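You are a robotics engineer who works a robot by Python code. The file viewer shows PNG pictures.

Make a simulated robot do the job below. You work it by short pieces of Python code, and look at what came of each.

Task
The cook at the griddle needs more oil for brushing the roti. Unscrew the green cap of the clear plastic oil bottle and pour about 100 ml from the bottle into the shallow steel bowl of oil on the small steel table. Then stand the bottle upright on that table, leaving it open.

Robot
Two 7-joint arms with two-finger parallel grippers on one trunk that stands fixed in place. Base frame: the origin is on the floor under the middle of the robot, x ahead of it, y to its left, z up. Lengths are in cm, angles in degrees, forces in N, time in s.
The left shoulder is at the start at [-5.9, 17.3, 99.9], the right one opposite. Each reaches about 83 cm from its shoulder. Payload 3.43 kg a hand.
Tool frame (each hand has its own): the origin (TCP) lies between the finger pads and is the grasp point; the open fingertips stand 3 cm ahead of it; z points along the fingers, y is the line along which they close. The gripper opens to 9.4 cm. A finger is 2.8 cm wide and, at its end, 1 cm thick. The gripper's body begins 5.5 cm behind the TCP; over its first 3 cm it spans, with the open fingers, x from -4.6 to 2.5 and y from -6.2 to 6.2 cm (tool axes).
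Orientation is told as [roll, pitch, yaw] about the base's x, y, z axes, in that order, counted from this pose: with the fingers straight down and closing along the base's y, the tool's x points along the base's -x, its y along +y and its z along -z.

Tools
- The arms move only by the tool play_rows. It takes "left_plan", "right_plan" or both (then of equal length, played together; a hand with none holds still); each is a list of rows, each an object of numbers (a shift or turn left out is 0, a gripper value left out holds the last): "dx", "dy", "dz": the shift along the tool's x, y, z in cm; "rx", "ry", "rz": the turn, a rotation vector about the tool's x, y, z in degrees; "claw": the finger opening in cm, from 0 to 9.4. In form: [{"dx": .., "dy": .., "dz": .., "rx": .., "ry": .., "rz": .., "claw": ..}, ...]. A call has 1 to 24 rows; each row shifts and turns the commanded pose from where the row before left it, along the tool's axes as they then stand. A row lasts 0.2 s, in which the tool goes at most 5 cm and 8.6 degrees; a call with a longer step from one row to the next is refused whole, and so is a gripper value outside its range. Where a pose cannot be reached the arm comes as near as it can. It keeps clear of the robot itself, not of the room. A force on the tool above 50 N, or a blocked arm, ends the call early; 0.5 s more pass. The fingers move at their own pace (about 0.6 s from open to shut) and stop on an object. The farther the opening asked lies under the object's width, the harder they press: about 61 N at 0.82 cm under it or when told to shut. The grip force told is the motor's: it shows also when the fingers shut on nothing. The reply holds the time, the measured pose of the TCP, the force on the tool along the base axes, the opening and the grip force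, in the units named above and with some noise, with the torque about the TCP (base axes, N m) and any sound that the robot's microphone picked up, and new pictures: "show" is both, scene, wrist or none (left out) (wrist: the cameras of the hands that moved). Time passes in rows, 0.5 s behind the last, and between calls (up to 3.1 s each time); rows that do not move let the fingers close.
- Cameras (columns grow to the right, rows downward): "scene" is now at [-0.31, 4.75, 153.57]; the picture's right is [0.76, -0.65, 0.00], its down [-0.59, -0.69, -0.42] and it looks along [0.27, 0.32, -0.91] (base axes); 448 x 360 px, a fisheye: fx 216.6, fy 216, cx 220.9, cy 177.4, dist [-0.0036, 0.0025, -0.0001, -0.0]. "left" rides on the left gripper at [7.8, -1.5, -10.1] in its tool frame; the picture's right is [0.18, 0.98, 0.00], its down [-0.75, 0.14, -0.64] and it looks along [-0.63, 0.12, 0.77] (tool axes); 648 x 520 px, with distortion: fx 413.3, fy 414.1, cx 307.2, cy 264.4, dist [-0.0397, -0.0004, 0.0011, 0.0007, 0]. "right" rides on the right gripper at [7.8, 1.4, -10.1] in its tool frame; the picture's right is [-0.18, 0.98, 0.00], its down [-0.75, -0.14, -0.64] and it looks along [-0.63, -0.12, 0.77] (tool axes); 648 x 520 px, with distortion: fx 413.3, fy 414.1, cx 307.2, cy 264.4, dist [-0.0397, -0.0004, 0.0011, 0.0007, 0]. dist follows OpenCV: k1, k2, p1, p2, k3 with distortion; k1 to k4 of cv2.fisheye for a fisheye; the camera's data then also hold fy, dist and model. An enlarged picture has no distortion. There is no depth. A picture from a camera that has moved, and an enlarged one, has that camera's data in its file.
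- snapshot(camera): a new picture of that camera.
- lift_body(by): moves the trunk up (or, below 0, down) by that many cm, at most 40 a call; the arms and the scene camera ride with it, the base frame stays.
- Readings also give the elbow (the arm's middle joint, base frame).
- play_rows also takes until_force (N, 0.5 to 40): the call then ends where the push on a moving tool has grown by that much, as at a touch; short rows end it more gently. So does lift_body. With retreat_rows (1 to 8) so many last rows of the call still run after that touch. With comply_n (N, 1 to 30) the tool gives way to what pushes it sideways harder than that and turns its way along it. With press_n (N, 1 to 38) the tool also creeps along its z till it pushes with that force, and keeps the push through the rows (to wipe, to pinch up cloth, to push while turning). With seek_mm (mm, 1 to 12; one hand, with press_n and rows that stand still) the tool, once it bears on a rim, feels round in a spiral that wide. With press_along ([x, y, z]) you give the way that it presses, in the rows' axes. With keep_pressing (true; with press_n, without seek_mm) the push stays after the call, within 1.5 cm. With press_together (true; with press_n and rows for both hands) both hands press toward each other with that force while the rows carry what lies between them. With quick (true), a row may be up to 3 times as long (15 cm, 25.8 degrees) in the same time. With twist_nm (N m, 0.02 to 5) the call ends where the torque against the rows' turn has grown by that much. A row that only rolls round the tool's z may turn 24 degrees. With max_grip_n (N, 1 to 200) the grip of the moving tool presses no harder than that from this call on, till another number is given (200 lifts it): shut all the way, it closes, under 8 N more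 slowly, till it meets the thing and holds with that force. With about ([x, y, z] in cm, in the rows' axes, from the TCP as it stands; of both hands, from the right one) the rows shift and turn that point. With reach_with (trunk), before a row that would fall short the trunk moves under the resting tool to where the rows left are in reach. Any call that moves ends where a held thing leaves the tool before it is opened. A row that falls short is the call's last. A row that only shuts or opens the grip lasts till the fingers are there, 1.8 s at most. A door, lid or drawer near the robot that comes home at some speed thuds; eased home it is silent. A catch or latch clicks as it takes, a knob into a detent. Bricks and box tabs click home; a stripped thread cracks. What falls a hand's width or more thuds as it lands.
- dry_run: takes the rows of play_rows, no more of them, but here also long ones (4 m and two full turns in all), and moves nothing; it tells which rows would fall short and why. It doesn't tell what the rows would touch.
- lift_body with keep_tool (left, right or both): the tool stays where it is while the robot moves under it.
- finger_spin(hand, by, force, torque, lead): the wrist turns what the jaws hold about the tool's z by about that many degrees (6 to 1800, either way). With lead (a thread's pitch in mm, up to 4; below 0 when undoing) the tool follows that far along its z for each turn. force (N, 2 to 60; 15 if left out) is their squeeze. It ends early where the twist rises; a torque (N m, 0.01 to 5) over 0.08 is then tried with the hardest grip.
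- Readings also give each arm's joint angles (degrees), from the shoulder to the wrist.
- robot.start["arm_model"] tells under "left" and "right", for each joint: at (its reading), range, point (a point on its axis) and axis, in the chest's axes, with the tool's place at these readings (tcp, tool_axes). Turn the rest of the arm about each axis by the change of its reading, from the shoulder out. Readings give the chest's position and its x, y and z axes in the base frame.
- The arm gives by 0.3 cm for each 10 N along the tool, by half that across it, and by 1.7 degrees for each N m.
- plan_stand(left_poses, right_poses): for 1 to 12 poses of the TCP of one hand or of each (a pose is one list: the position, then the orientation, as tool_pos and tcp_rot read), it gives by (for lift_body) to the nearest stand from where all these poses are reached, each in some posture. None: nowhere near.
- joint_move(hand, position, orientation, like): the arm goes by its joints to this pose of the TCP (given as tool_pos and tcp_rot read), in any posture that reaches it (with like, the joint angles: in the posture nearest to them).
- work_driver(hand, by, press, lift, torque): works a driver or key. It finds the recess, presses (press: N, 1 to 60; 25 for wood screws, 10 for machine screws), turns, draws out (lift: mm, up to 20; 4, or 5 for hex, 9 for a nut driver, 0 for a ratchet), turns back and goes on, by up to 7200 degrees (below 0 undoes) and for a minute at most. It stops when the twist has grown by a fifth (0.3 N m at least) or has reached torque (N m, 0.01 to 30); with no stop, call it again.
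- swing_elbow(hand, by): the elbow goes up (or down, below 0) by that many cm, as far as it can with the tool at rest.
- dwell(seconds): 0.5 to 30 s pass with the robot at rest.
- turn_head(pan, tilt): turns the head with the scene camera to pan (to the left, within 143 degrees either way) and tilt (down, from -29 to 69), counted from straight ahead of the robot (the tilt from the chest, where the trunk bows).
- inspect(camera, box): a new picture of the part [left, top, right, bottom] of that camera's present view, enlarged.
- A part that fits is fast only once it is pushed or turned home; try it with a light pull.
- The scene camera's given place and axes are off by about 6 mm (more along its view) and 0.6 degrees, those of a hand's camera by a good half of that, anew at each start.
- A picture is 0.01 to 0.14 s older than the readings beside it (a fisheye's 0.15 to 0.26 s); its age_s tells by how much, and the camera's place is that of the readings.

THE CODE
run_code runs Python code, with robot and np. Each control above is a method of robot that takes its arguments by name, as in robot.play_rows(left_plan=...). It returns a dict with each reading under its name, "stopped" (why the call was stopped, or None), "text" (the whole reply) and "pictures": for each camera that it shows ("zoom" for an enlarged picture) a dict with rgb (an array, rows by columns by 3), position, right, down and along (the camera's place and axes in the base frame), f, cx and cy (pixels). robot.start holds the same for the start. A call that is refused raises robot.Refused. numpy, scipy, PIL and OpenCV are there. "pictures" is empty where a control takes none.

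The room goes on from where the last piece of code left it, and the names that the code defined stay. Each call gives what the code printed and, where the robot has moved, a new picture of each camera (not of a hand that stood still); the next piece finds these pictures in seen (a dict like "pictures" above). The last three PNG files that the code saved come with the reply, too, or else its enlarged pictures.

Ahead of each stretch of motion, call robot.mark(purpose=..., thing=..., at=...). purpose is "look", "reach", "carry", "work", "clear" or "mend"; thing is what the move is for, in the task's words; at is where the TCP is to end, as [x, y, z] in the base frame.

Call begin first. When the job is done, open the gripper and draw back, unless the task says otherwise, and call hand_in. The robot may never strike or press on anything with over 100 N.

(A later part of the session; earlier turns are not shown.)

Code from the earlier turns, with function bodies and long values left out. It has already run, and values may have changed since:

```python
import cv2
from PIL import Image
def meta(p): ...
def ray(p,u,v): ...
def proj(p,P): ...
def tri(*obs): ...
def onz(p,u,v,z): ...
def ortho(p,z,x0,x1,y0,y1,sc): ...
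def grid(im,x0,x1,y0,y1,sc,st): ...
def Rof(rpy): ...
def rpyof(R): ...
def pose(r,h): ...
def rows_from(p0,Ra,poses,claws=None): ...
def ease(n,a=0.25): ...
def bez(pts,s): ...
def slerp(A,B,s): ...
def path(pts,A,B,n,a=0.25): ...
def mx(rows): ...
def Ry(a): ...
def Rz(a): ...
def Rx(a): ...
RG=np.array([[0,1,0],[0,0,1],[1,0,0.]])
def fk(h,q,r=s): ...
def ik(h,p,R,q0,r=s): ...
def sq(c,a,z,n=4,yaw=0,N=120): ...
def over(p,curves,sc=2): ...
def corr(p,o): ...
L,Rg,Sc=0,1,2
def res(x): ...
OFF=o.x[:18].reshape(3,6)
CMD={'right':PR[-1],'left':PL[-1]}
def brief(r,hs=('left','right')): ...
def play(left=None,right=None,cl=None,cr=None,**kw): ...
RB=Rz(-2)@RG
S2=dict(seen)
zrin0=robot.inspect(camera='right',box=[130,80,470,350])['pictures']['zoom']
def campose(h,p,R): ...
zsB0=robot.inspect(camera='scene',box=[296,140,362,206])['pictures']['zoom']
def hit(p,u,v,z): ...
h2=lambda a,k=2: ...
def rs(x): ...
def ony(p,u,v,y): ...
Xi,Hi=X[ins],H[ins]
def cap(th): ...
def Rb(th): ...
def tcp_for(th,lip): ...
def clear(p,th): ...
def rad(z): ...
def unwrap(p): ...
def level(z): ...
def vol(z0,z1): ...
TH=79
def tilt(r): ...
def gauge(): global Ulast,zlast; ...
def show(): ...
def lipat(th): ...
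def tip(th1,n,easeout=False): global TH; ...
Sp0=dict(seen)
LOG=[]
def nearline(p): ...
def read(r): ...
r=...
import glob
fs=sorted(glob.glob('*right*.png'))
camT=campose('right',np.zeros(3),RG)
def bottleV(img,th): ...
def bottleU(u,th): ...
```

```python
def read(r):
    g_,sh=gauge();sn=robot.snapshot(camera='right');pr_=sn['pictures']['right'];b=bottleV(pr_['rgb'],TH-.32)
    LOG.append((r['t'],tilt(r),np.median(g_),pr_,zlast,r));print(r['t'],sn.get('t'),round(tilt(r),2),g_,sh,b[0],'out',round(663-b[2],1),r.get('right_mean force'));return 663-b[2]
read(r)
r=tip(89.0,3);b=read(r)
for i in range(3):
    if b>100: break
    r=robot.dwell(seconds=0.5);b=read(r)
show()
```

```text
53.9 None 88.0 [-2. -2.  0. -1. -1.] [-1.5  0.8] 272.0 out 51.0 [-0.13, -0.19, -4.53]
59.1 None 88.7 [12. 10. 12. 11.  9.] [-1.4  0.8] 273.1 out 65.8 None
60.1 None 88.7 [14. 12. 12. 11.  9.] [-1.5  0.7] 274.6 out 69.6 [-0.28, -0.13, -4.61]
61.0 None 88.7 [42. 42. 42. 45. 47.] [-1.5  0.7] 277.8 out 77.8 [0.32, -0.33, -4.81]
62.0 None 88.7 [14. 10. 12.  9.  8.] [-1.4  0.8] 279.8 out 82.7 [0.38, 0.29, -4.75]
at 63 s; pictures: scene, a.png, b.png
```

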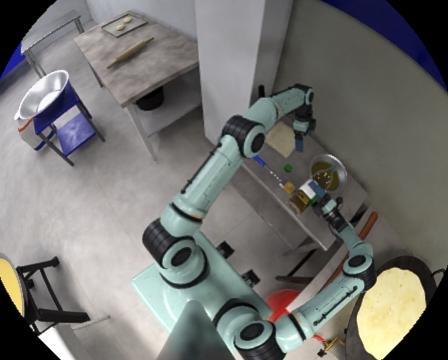

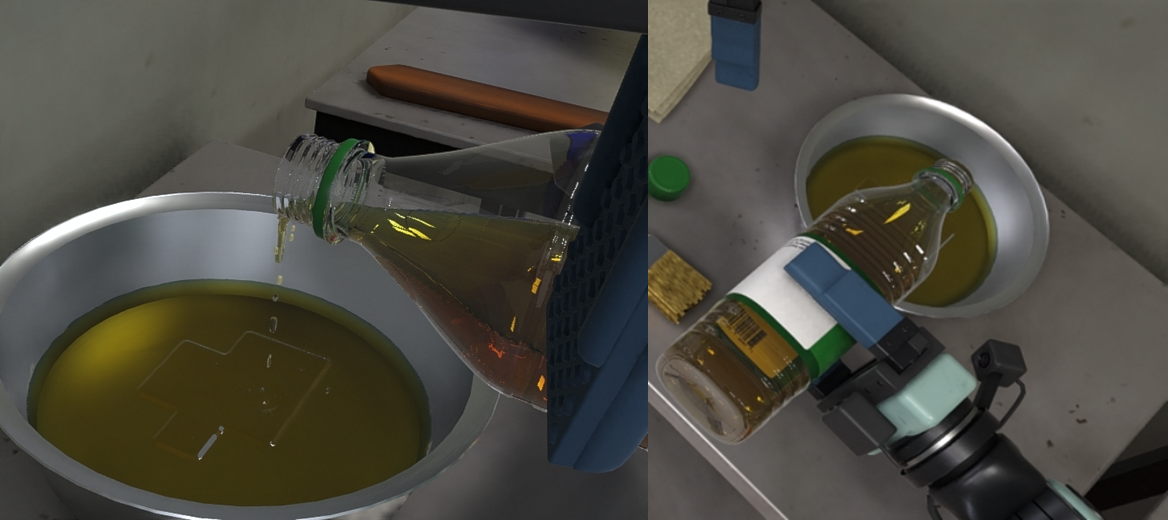

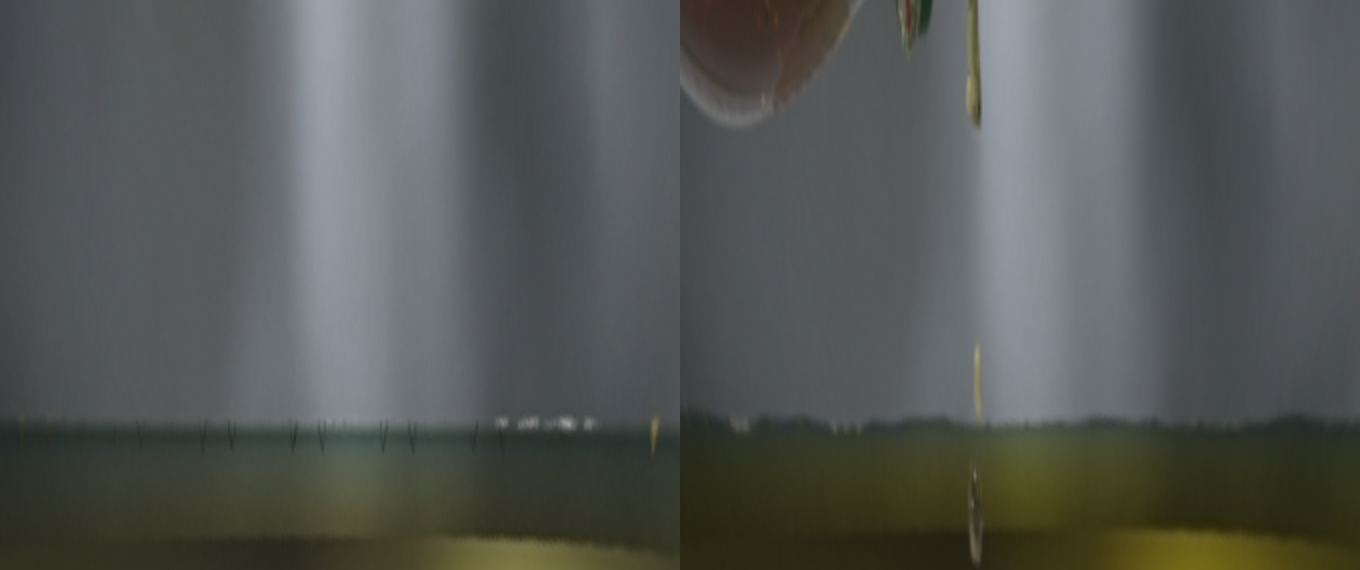

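```python
b=read(r)
r=tip(89.4,2);b=read(r)
for i in range(4):
    if b>=102: break
    r=robot.dwell(seconds=0.5);b=read(r)
r=tip(79,6);b=read(r);brief(r,['right'])
show()
```

```text
62.0 None 88.7 [60. 62. 60. 57. 59.] [-1.4  0.8] 283.6 out 92.4 [0.38, 0.29, -4.75]
66.9 None 89.0 [68. 64. 62. 61. 63.] [-1.4  0.7] 281.5 out 93.9 None
68.3 None 89.1 [68. 68. 70. 67. 67.] [-1.4  0.7] 282.6 out 96.5 [0.03, -0.27, -4.8]
69.3 None 89.1 [70. 68. 68. 69. 70.] [-1.4  0.8] 284.7 out 101.9 [-0.28, 0.02, -4.35]
70.2 None 89.1 [70. 68. 72. 69. 69.] [-1.4  0.7] 285.4 out 103.6 [-0.09, 0.17, -4.89]
72.5 None 78.9 [101.  99.  99.  98. 102.] [-1.5  0.8] 336.6 out 39.4 None
t 72.5 stopped None
  right_tool_pos: [45.5, 2.11, 76.48]
  right_tcp_rot: [-90.2, 11.1, 177.9]
  right_wrist_force: [-0.7, -0.5, -3.4]
  right_wrist_torque: [0.03, -0.08, -0.01]
  right_grip_width: 8.08
  right_grasp_force: 33.7
  right_joint angles: [9.8, 73.8, 5.6, 65.9, 68.9, 75.3, 112.2]
  right joints allow a turn about the tool's z of: [60.0, -340.0]
  chest position: [-8.74, 0.03, 100.45]
at 73 s; pictures: scene, right, a.png, b.png
```

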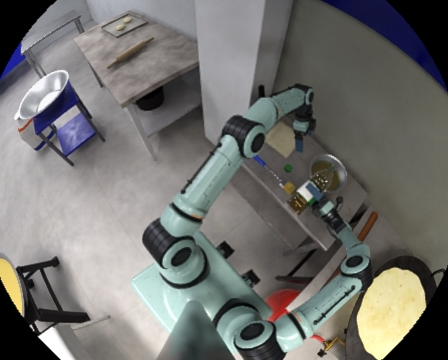

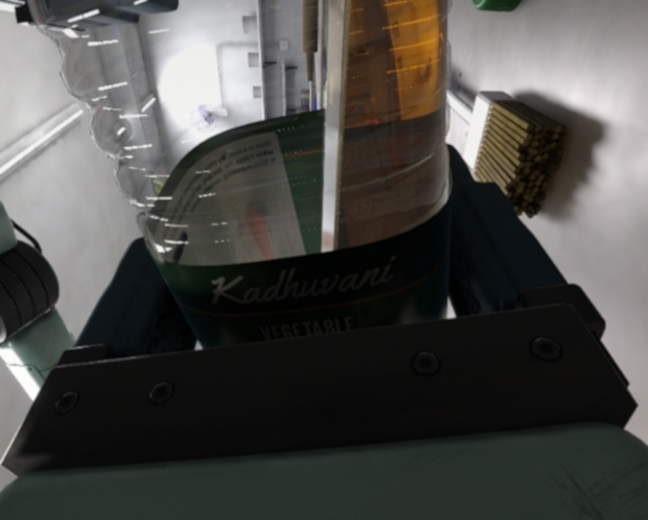

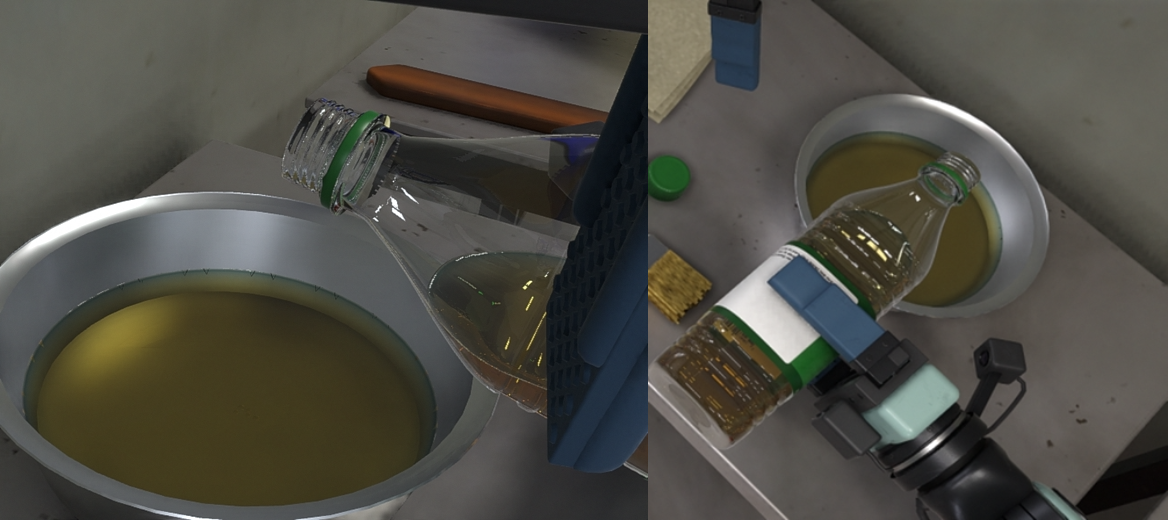

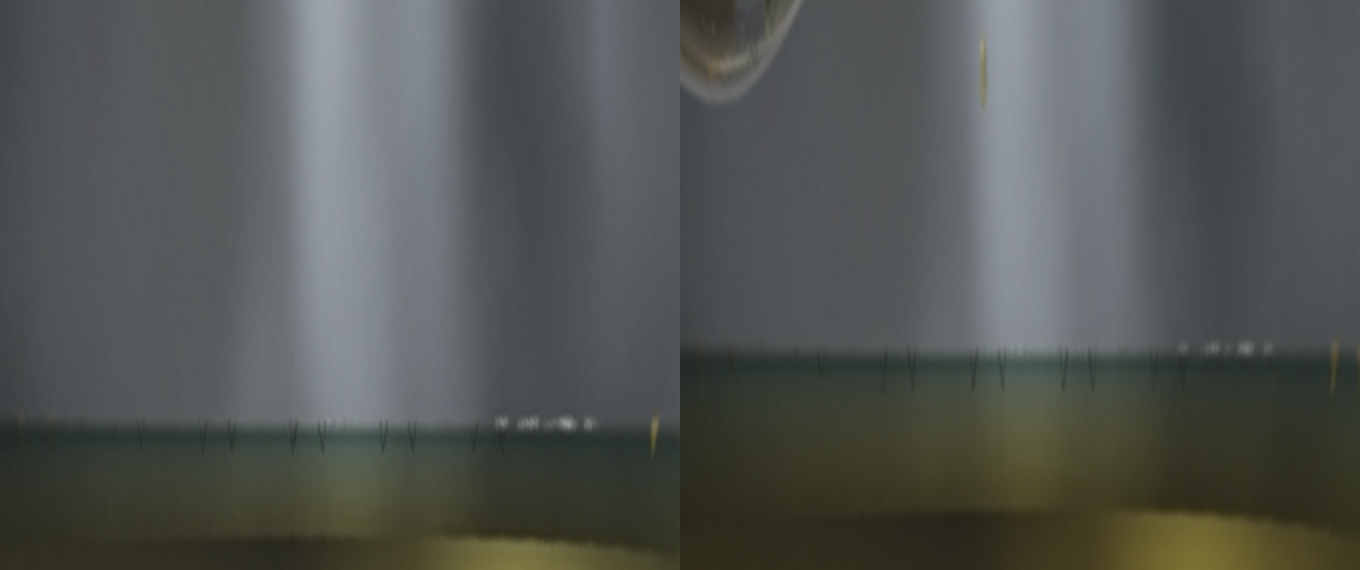

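```python
print(gauge())
p0=CMD['right'][0];E=np.array([45.0,1.5,76.5])
v=np.array([.4,.8]+[1]*11+[.85,.65,.45,.25,0,0]);ths=79*(1-np.cumsum(v)/v.sum())
P=[]
for i,th in enumerate(ths):
    p=E+(p0-E)*th/79;p[2]=np.interp(i,[-1,5,11,14,16,17,18],[p0[2],79.2,79.5,79,78.2,77.6,77.1]);P.append((p,Rb(th)@RG))
print([ (round(th),float(min(clear(p,th)))) for (p,_),th in zip(P,ths)])
rows=rows_from(*CMD['right'],P);print(mx(rows),robot.dry_run(right_plan=rows)['text'])
robot.mark(purpose='carry',thing='oil bottle',at=E.tolist())
r=play(right=P);brief(r,['right'])
if not r['stopped']:
    r=play(right=[(np.array([45,1.5,z]),RB) for z in np.arange(76.95,76.15,-.15)],until_force=4);brief(r,['right'])
zz=robot.inspect(camera='scene',box=[280,145,360,225])
```

```text
(array([ 99.,  99.,  99.,  98., 102.]), array([-1.4,  0.8], dtype=float32))
[(77, 3.2), (72, 3.5), (67, 3.8), (61, 4.1), (56, 4.0), (50, 3.8), (45, 3.3), (39, 2.9), (34, 2.6), (29, 2.4), (23, 2.3), (18, 2.3), (12, 2.2), (7, 2.2), (4, 2.2), (1, 1.9), (0, 1.6), (0, 1.0), (0, 0.5)]
(np.float64(0.6000000000000085), np.float64(5.486111111111125)) every row is in reach
t 77.3 stopped None
  right_tool_pos: [45.0, 1.31, 77.21]
  right_tcp_rot: [71.6, 90.1, -20.5]
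  right_wrist_force: [0.0, 0.7, -5.0]
  right_wrist_torque: [-0.02, -0.01, -0.01]
  right_grip_width: 8.07
  right_grasp_force: 34.0
  right_joint angles: [14.5, 72.2, 12.7, 68.8, 62.3, 71.5, 34.3]
  right joints allow a turn about the tool's z of: [140.0, -260.0]
  chest position: [-8.72, 0.03, 100.48]
t 79.2 stopped stopped in row 6 (right hand): the force on the tool changed by as much as was asked; the commanded pose now lies on the row's line, as far along as the tool got
  right_tool_pos: [44.99, 1.4, 76.67]
  right_tcp_rot: [155.2, 89.9, 63.3]
  right_wrist_force: [0.5, -0.1, -3.3]
  right_wrist_torque: [0.08, -0.03, 0.0]
  right_grip_width: 8.07
  right_grasp_force: 33.0
  right_joint angles: [14.6, 73.2, 12.6, 67.8, 62.1, 71.7, 34.2]
  right joints allow a turn about the tool's z of: [140.0, -260.0]
  chest position: [-8.73, 0.03, 100.48]
  stopped in row 6 (right hand): the force on the tool changed by as much as was asked; the commanded pose now lies on the row's line, as far along as the tool got
at 79 s; pictures: scene, right, 117_zoom.png, 121_zoom.png
```

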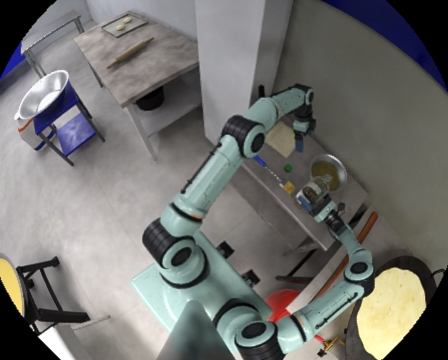

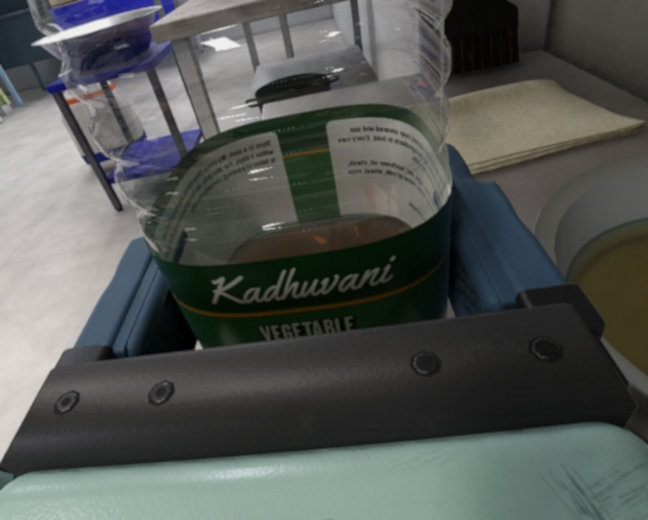

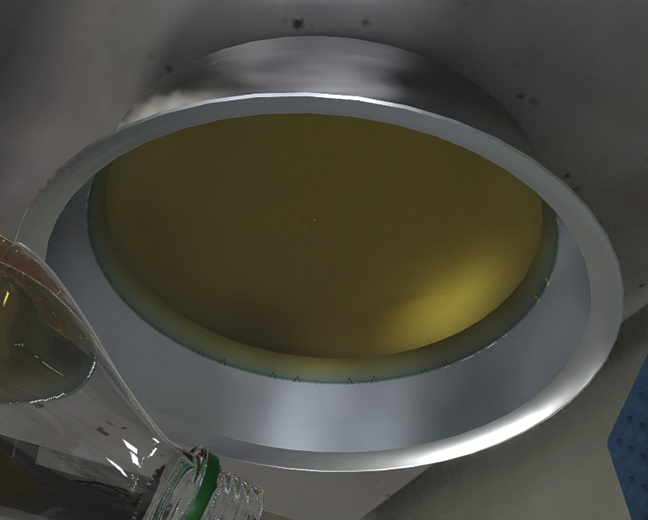

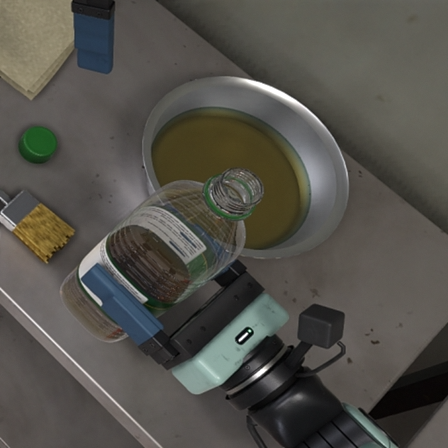

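```python
zrin1=robot.inspect(camera='right',box=[130,80,470,350])['pictures']['zoom']
c1=corr(seen['right'],OFF[Rg]);c0=corr(S2['right'],OFF[Rg])
d=ony(c0,312,180,5.55)[2]-76.59-(ony(c1,316,220,5.31)[2]-76.67);print('level drop',d,'ml',d*56)
p0,Ra=CMD['right'];back=-Ra[:,2]
P=[(p0,Ra),(p0,Ra)]+[(p0+back*a+[0,0,b],Ra) for a,b in [(.6,0),(2,0),(4,0),(6.2,.2),(8.4,1),(10.2,2.6),(11.5,4.8),(12.3,7),(12.8,8.8),(13,9.6)]]
robot.mark(purpose='clear',thing='oil bottle',at=P[-1][0].round(1).tolist())
r=robot.play_rows(right_plan=[{'claw':9.4}]);brief(r,['right'])
if r['right_grip_width']>9.2:
    r=play(right=P[2:]);brief(r)
print(gauge())
zz=robot.inspect(camera='scene',box=[265,135,370,235])['pictures']['zoom']
Image.fromarray(over(zz,[],3)).save('a.png');Image.fromarray(robot.snapshot(camera='left')['pictures']['left']['rgb']).save('b.png')
```

```text
level drop 2.2334303031401816 ml 125.07209697585017
t 79.8 stopped None
  right_tool_pos: [45.0, 1.41, 76.71]
  right_tcp_rot: [155.4, 90.0, 63.3]
  right_wrist_force: [-0.2, 0.9, 0.1]
  right_mean force: [-0.12, 0.32, -1.09]
  right_wrist_torque: [0.01, 0.0, 0.02]
  right_grip_width: 9.41
  right_grasp_force: 0.1
  right_joint angles: [14.6, 73.2, 12.6, 67.7, 62.1, 71.8, 34.2]
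  right joints allow a turn about the tool's z of: [140.0, -260.0]
  chest position: [-8.74, 0.03, 100.48]
t 82.4 stopped None
  left_tool_pos: [56.09, 19.06, 87.07]
  left_tcp_rot: [0.1, -21.0, -73.3]
  left_wrist_force: [0.6, -0.5, 1.0]
  left_wrist_torque: [0.01, 0.02, -0.01]
  left_grip_width: 9.39
  left_grasp_force: 0.1
  left_joint angles: [3.0, 55.2, -0.2, 39.0, 1.6, 72.1, -80.5]
  right_tool_pos: [44.69, -11.79, 86.21]
  right_tcp_rot: [-175.9, 90.0, 92.0]
  right_wrist_force: [0.6, -0.6, -1.0]
  right_wrist_torque: [0.03, -0.02, -0.02]
  right_grip_width: 9.41
  right_grasp_force: 0.0
  right_joint angles: [23.8, 56.1, 10.9, 74.0, 58.0, 83.7, 41.6]
  right joints allow a turn about the tool's z of: [130.0, -280.0]
  chest position: [-8.74, 0.03, 100.48]
(array([101.,  99.,  99.,  98., 104.]), array([-1.1,  0.6], dtype=float32))
at 82 s; pictures: scene, right, a.png, b.png
```

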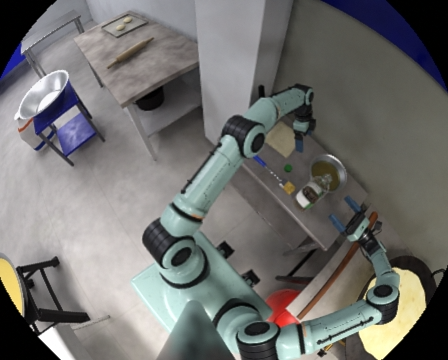

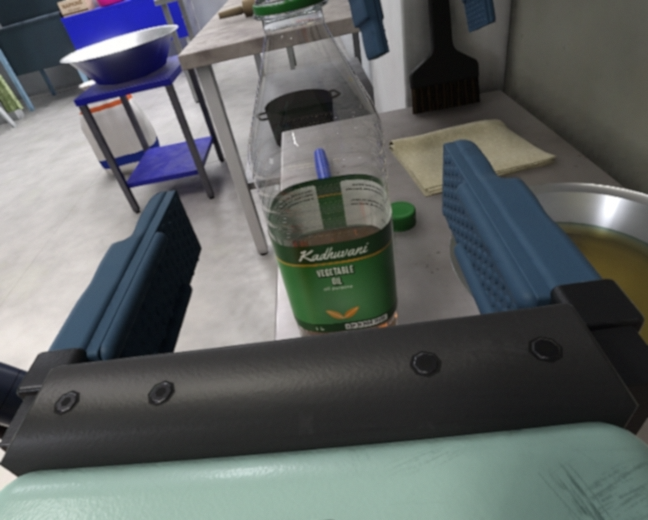

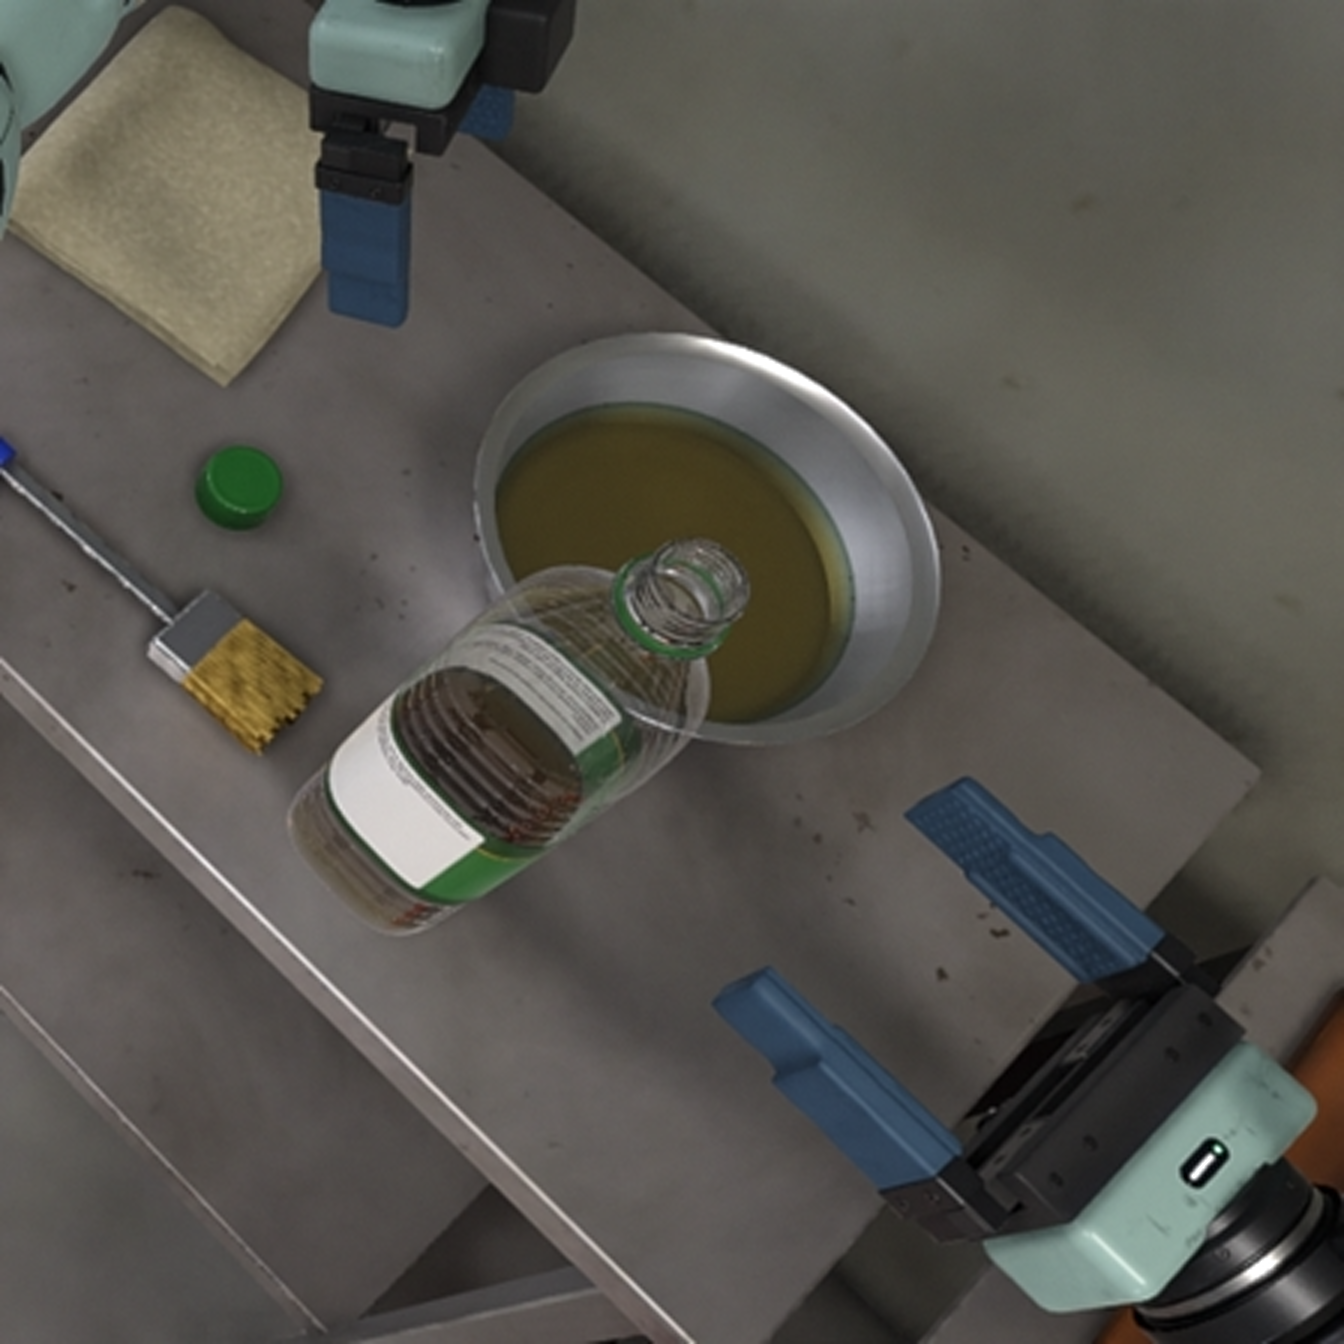

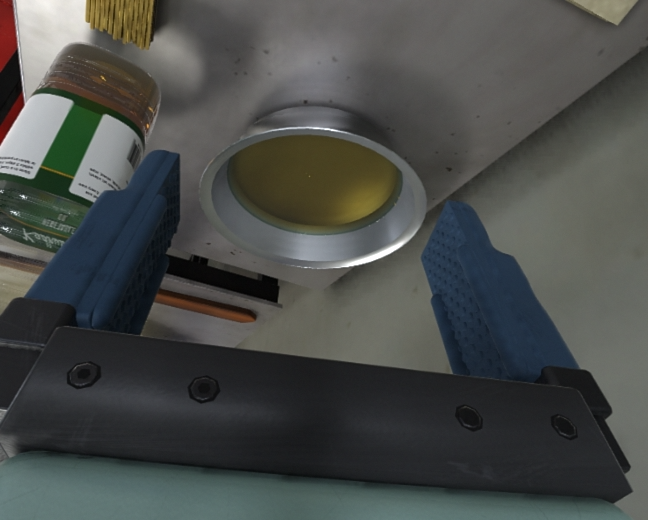

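```python
Image.fromarray(np.hstack([cv2.resize(z['rgb'][50:330,230:470],None,fx=3,fy=3,interpolation=cv2.INTER_CUBIC) for z in (zrin0,zrin1)])).save('a.png')
for z,y0,z0_ in ((zrin0,5.55,76.59),(zrin1,5.31,76.67)):
    c_=corr(z,OFF[Rg]);print([(3*(v-50),round(float(ony(c_,350,v,y0)[2]-z0_),2)) for v in range(180,290,10)])
zt=robot.inspect(camera='left',box=[100,0,520,300])['pictures']['zoom'];Image.fromarray(over(zt,[],2)).save('b.png')
zsB1=robot.inspect(camera='scene',box=[296,140,362,206])['pictures']['zoom']
Image.fromarray(np.hstack([cv2.resize(z['rgb'],None,fx=1.6,fy=1.6,interpolation=cv2.INTER_CUBIC) for z in (zsB0,zsB1)])).save('c.png')
```

```text
[(390, 0.81), (420, 0.6), (450, 0.38), (480, 0.16), (510, -0.06), (540, -0.29), (570, -0.53), (600, -0.77), (630, -1.01), (660, -1.26), (690, -1.51)]
[(390, 0.41), (420, 0.19), (450, -0.03), (480, -0.26), (510, -0.49), (540, -0.72), (570, -0.96), (600, -1.2), (630, -1.45), (660, -1.7), (690, -1.96)]
at 82 s; pictures: a.png, b.png, c.png
```

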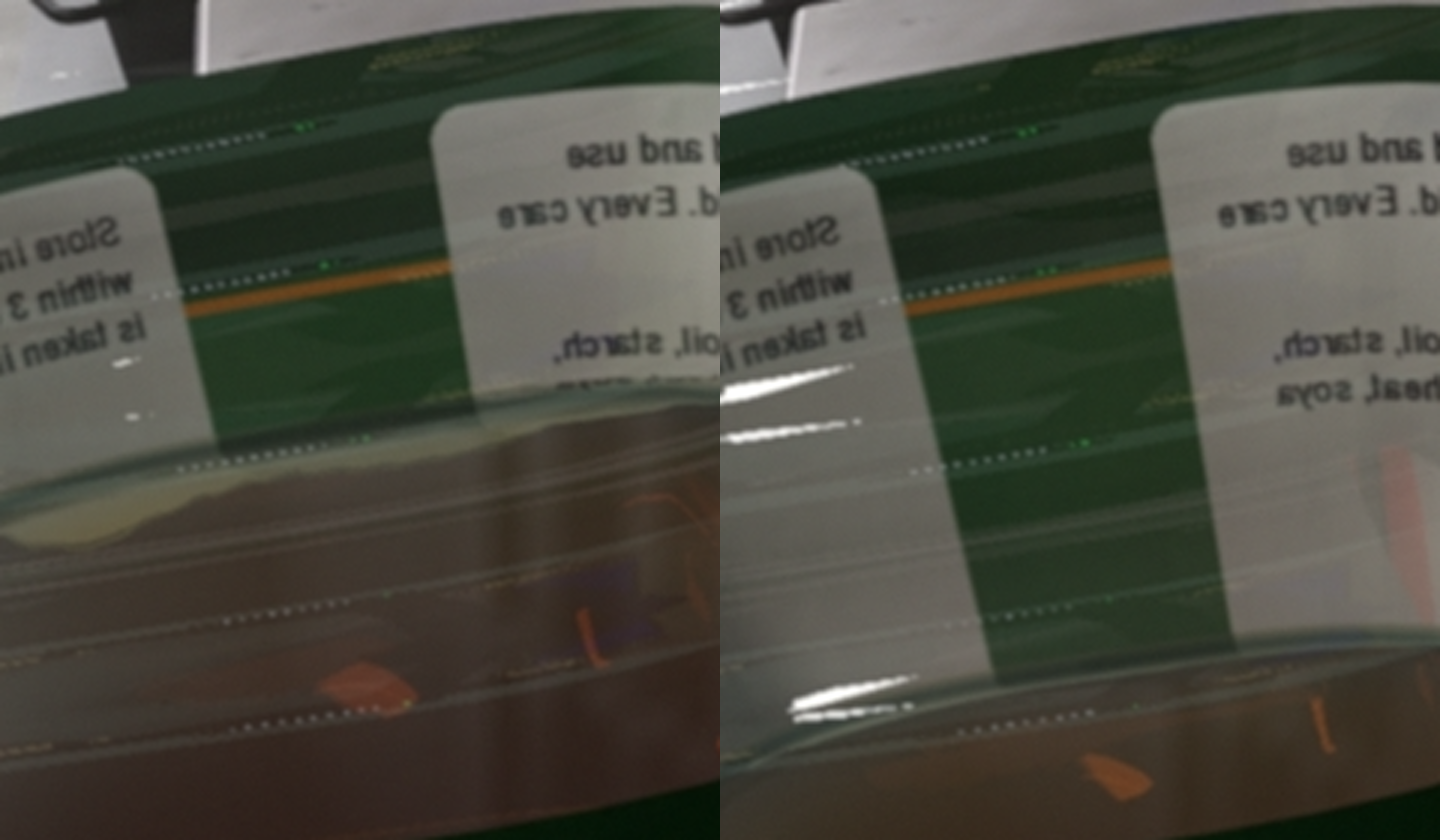

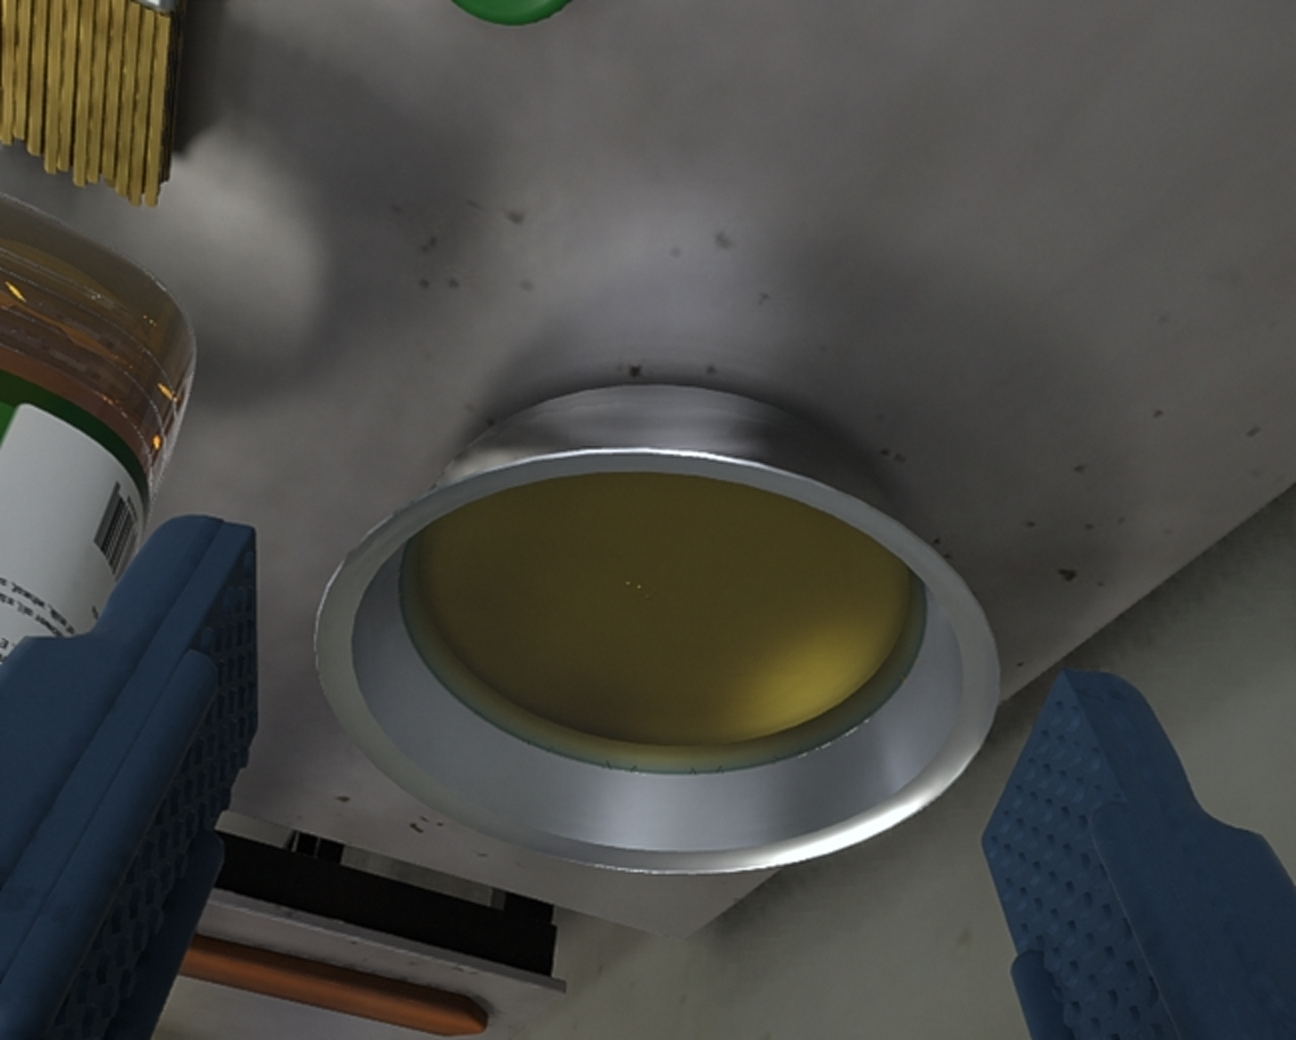

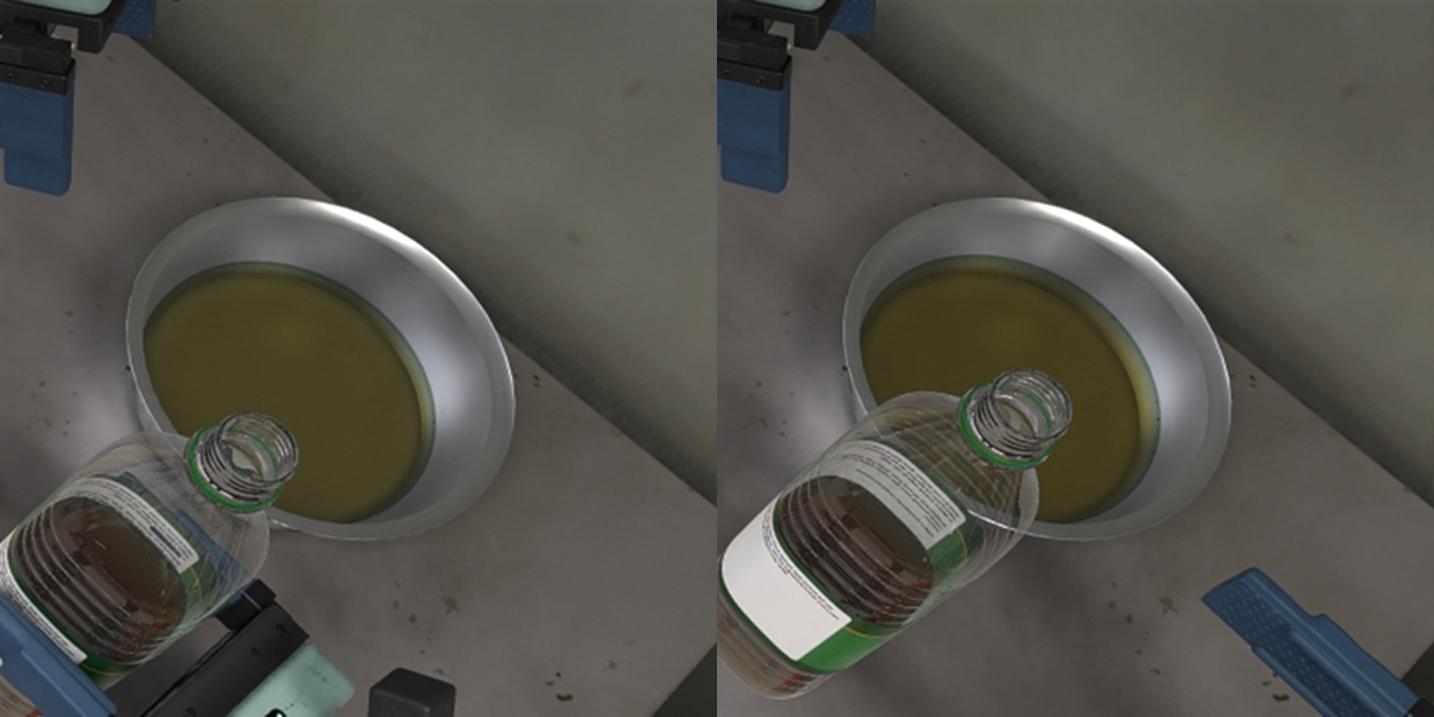

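Request:
hand_in()

```text
Handed in.
```

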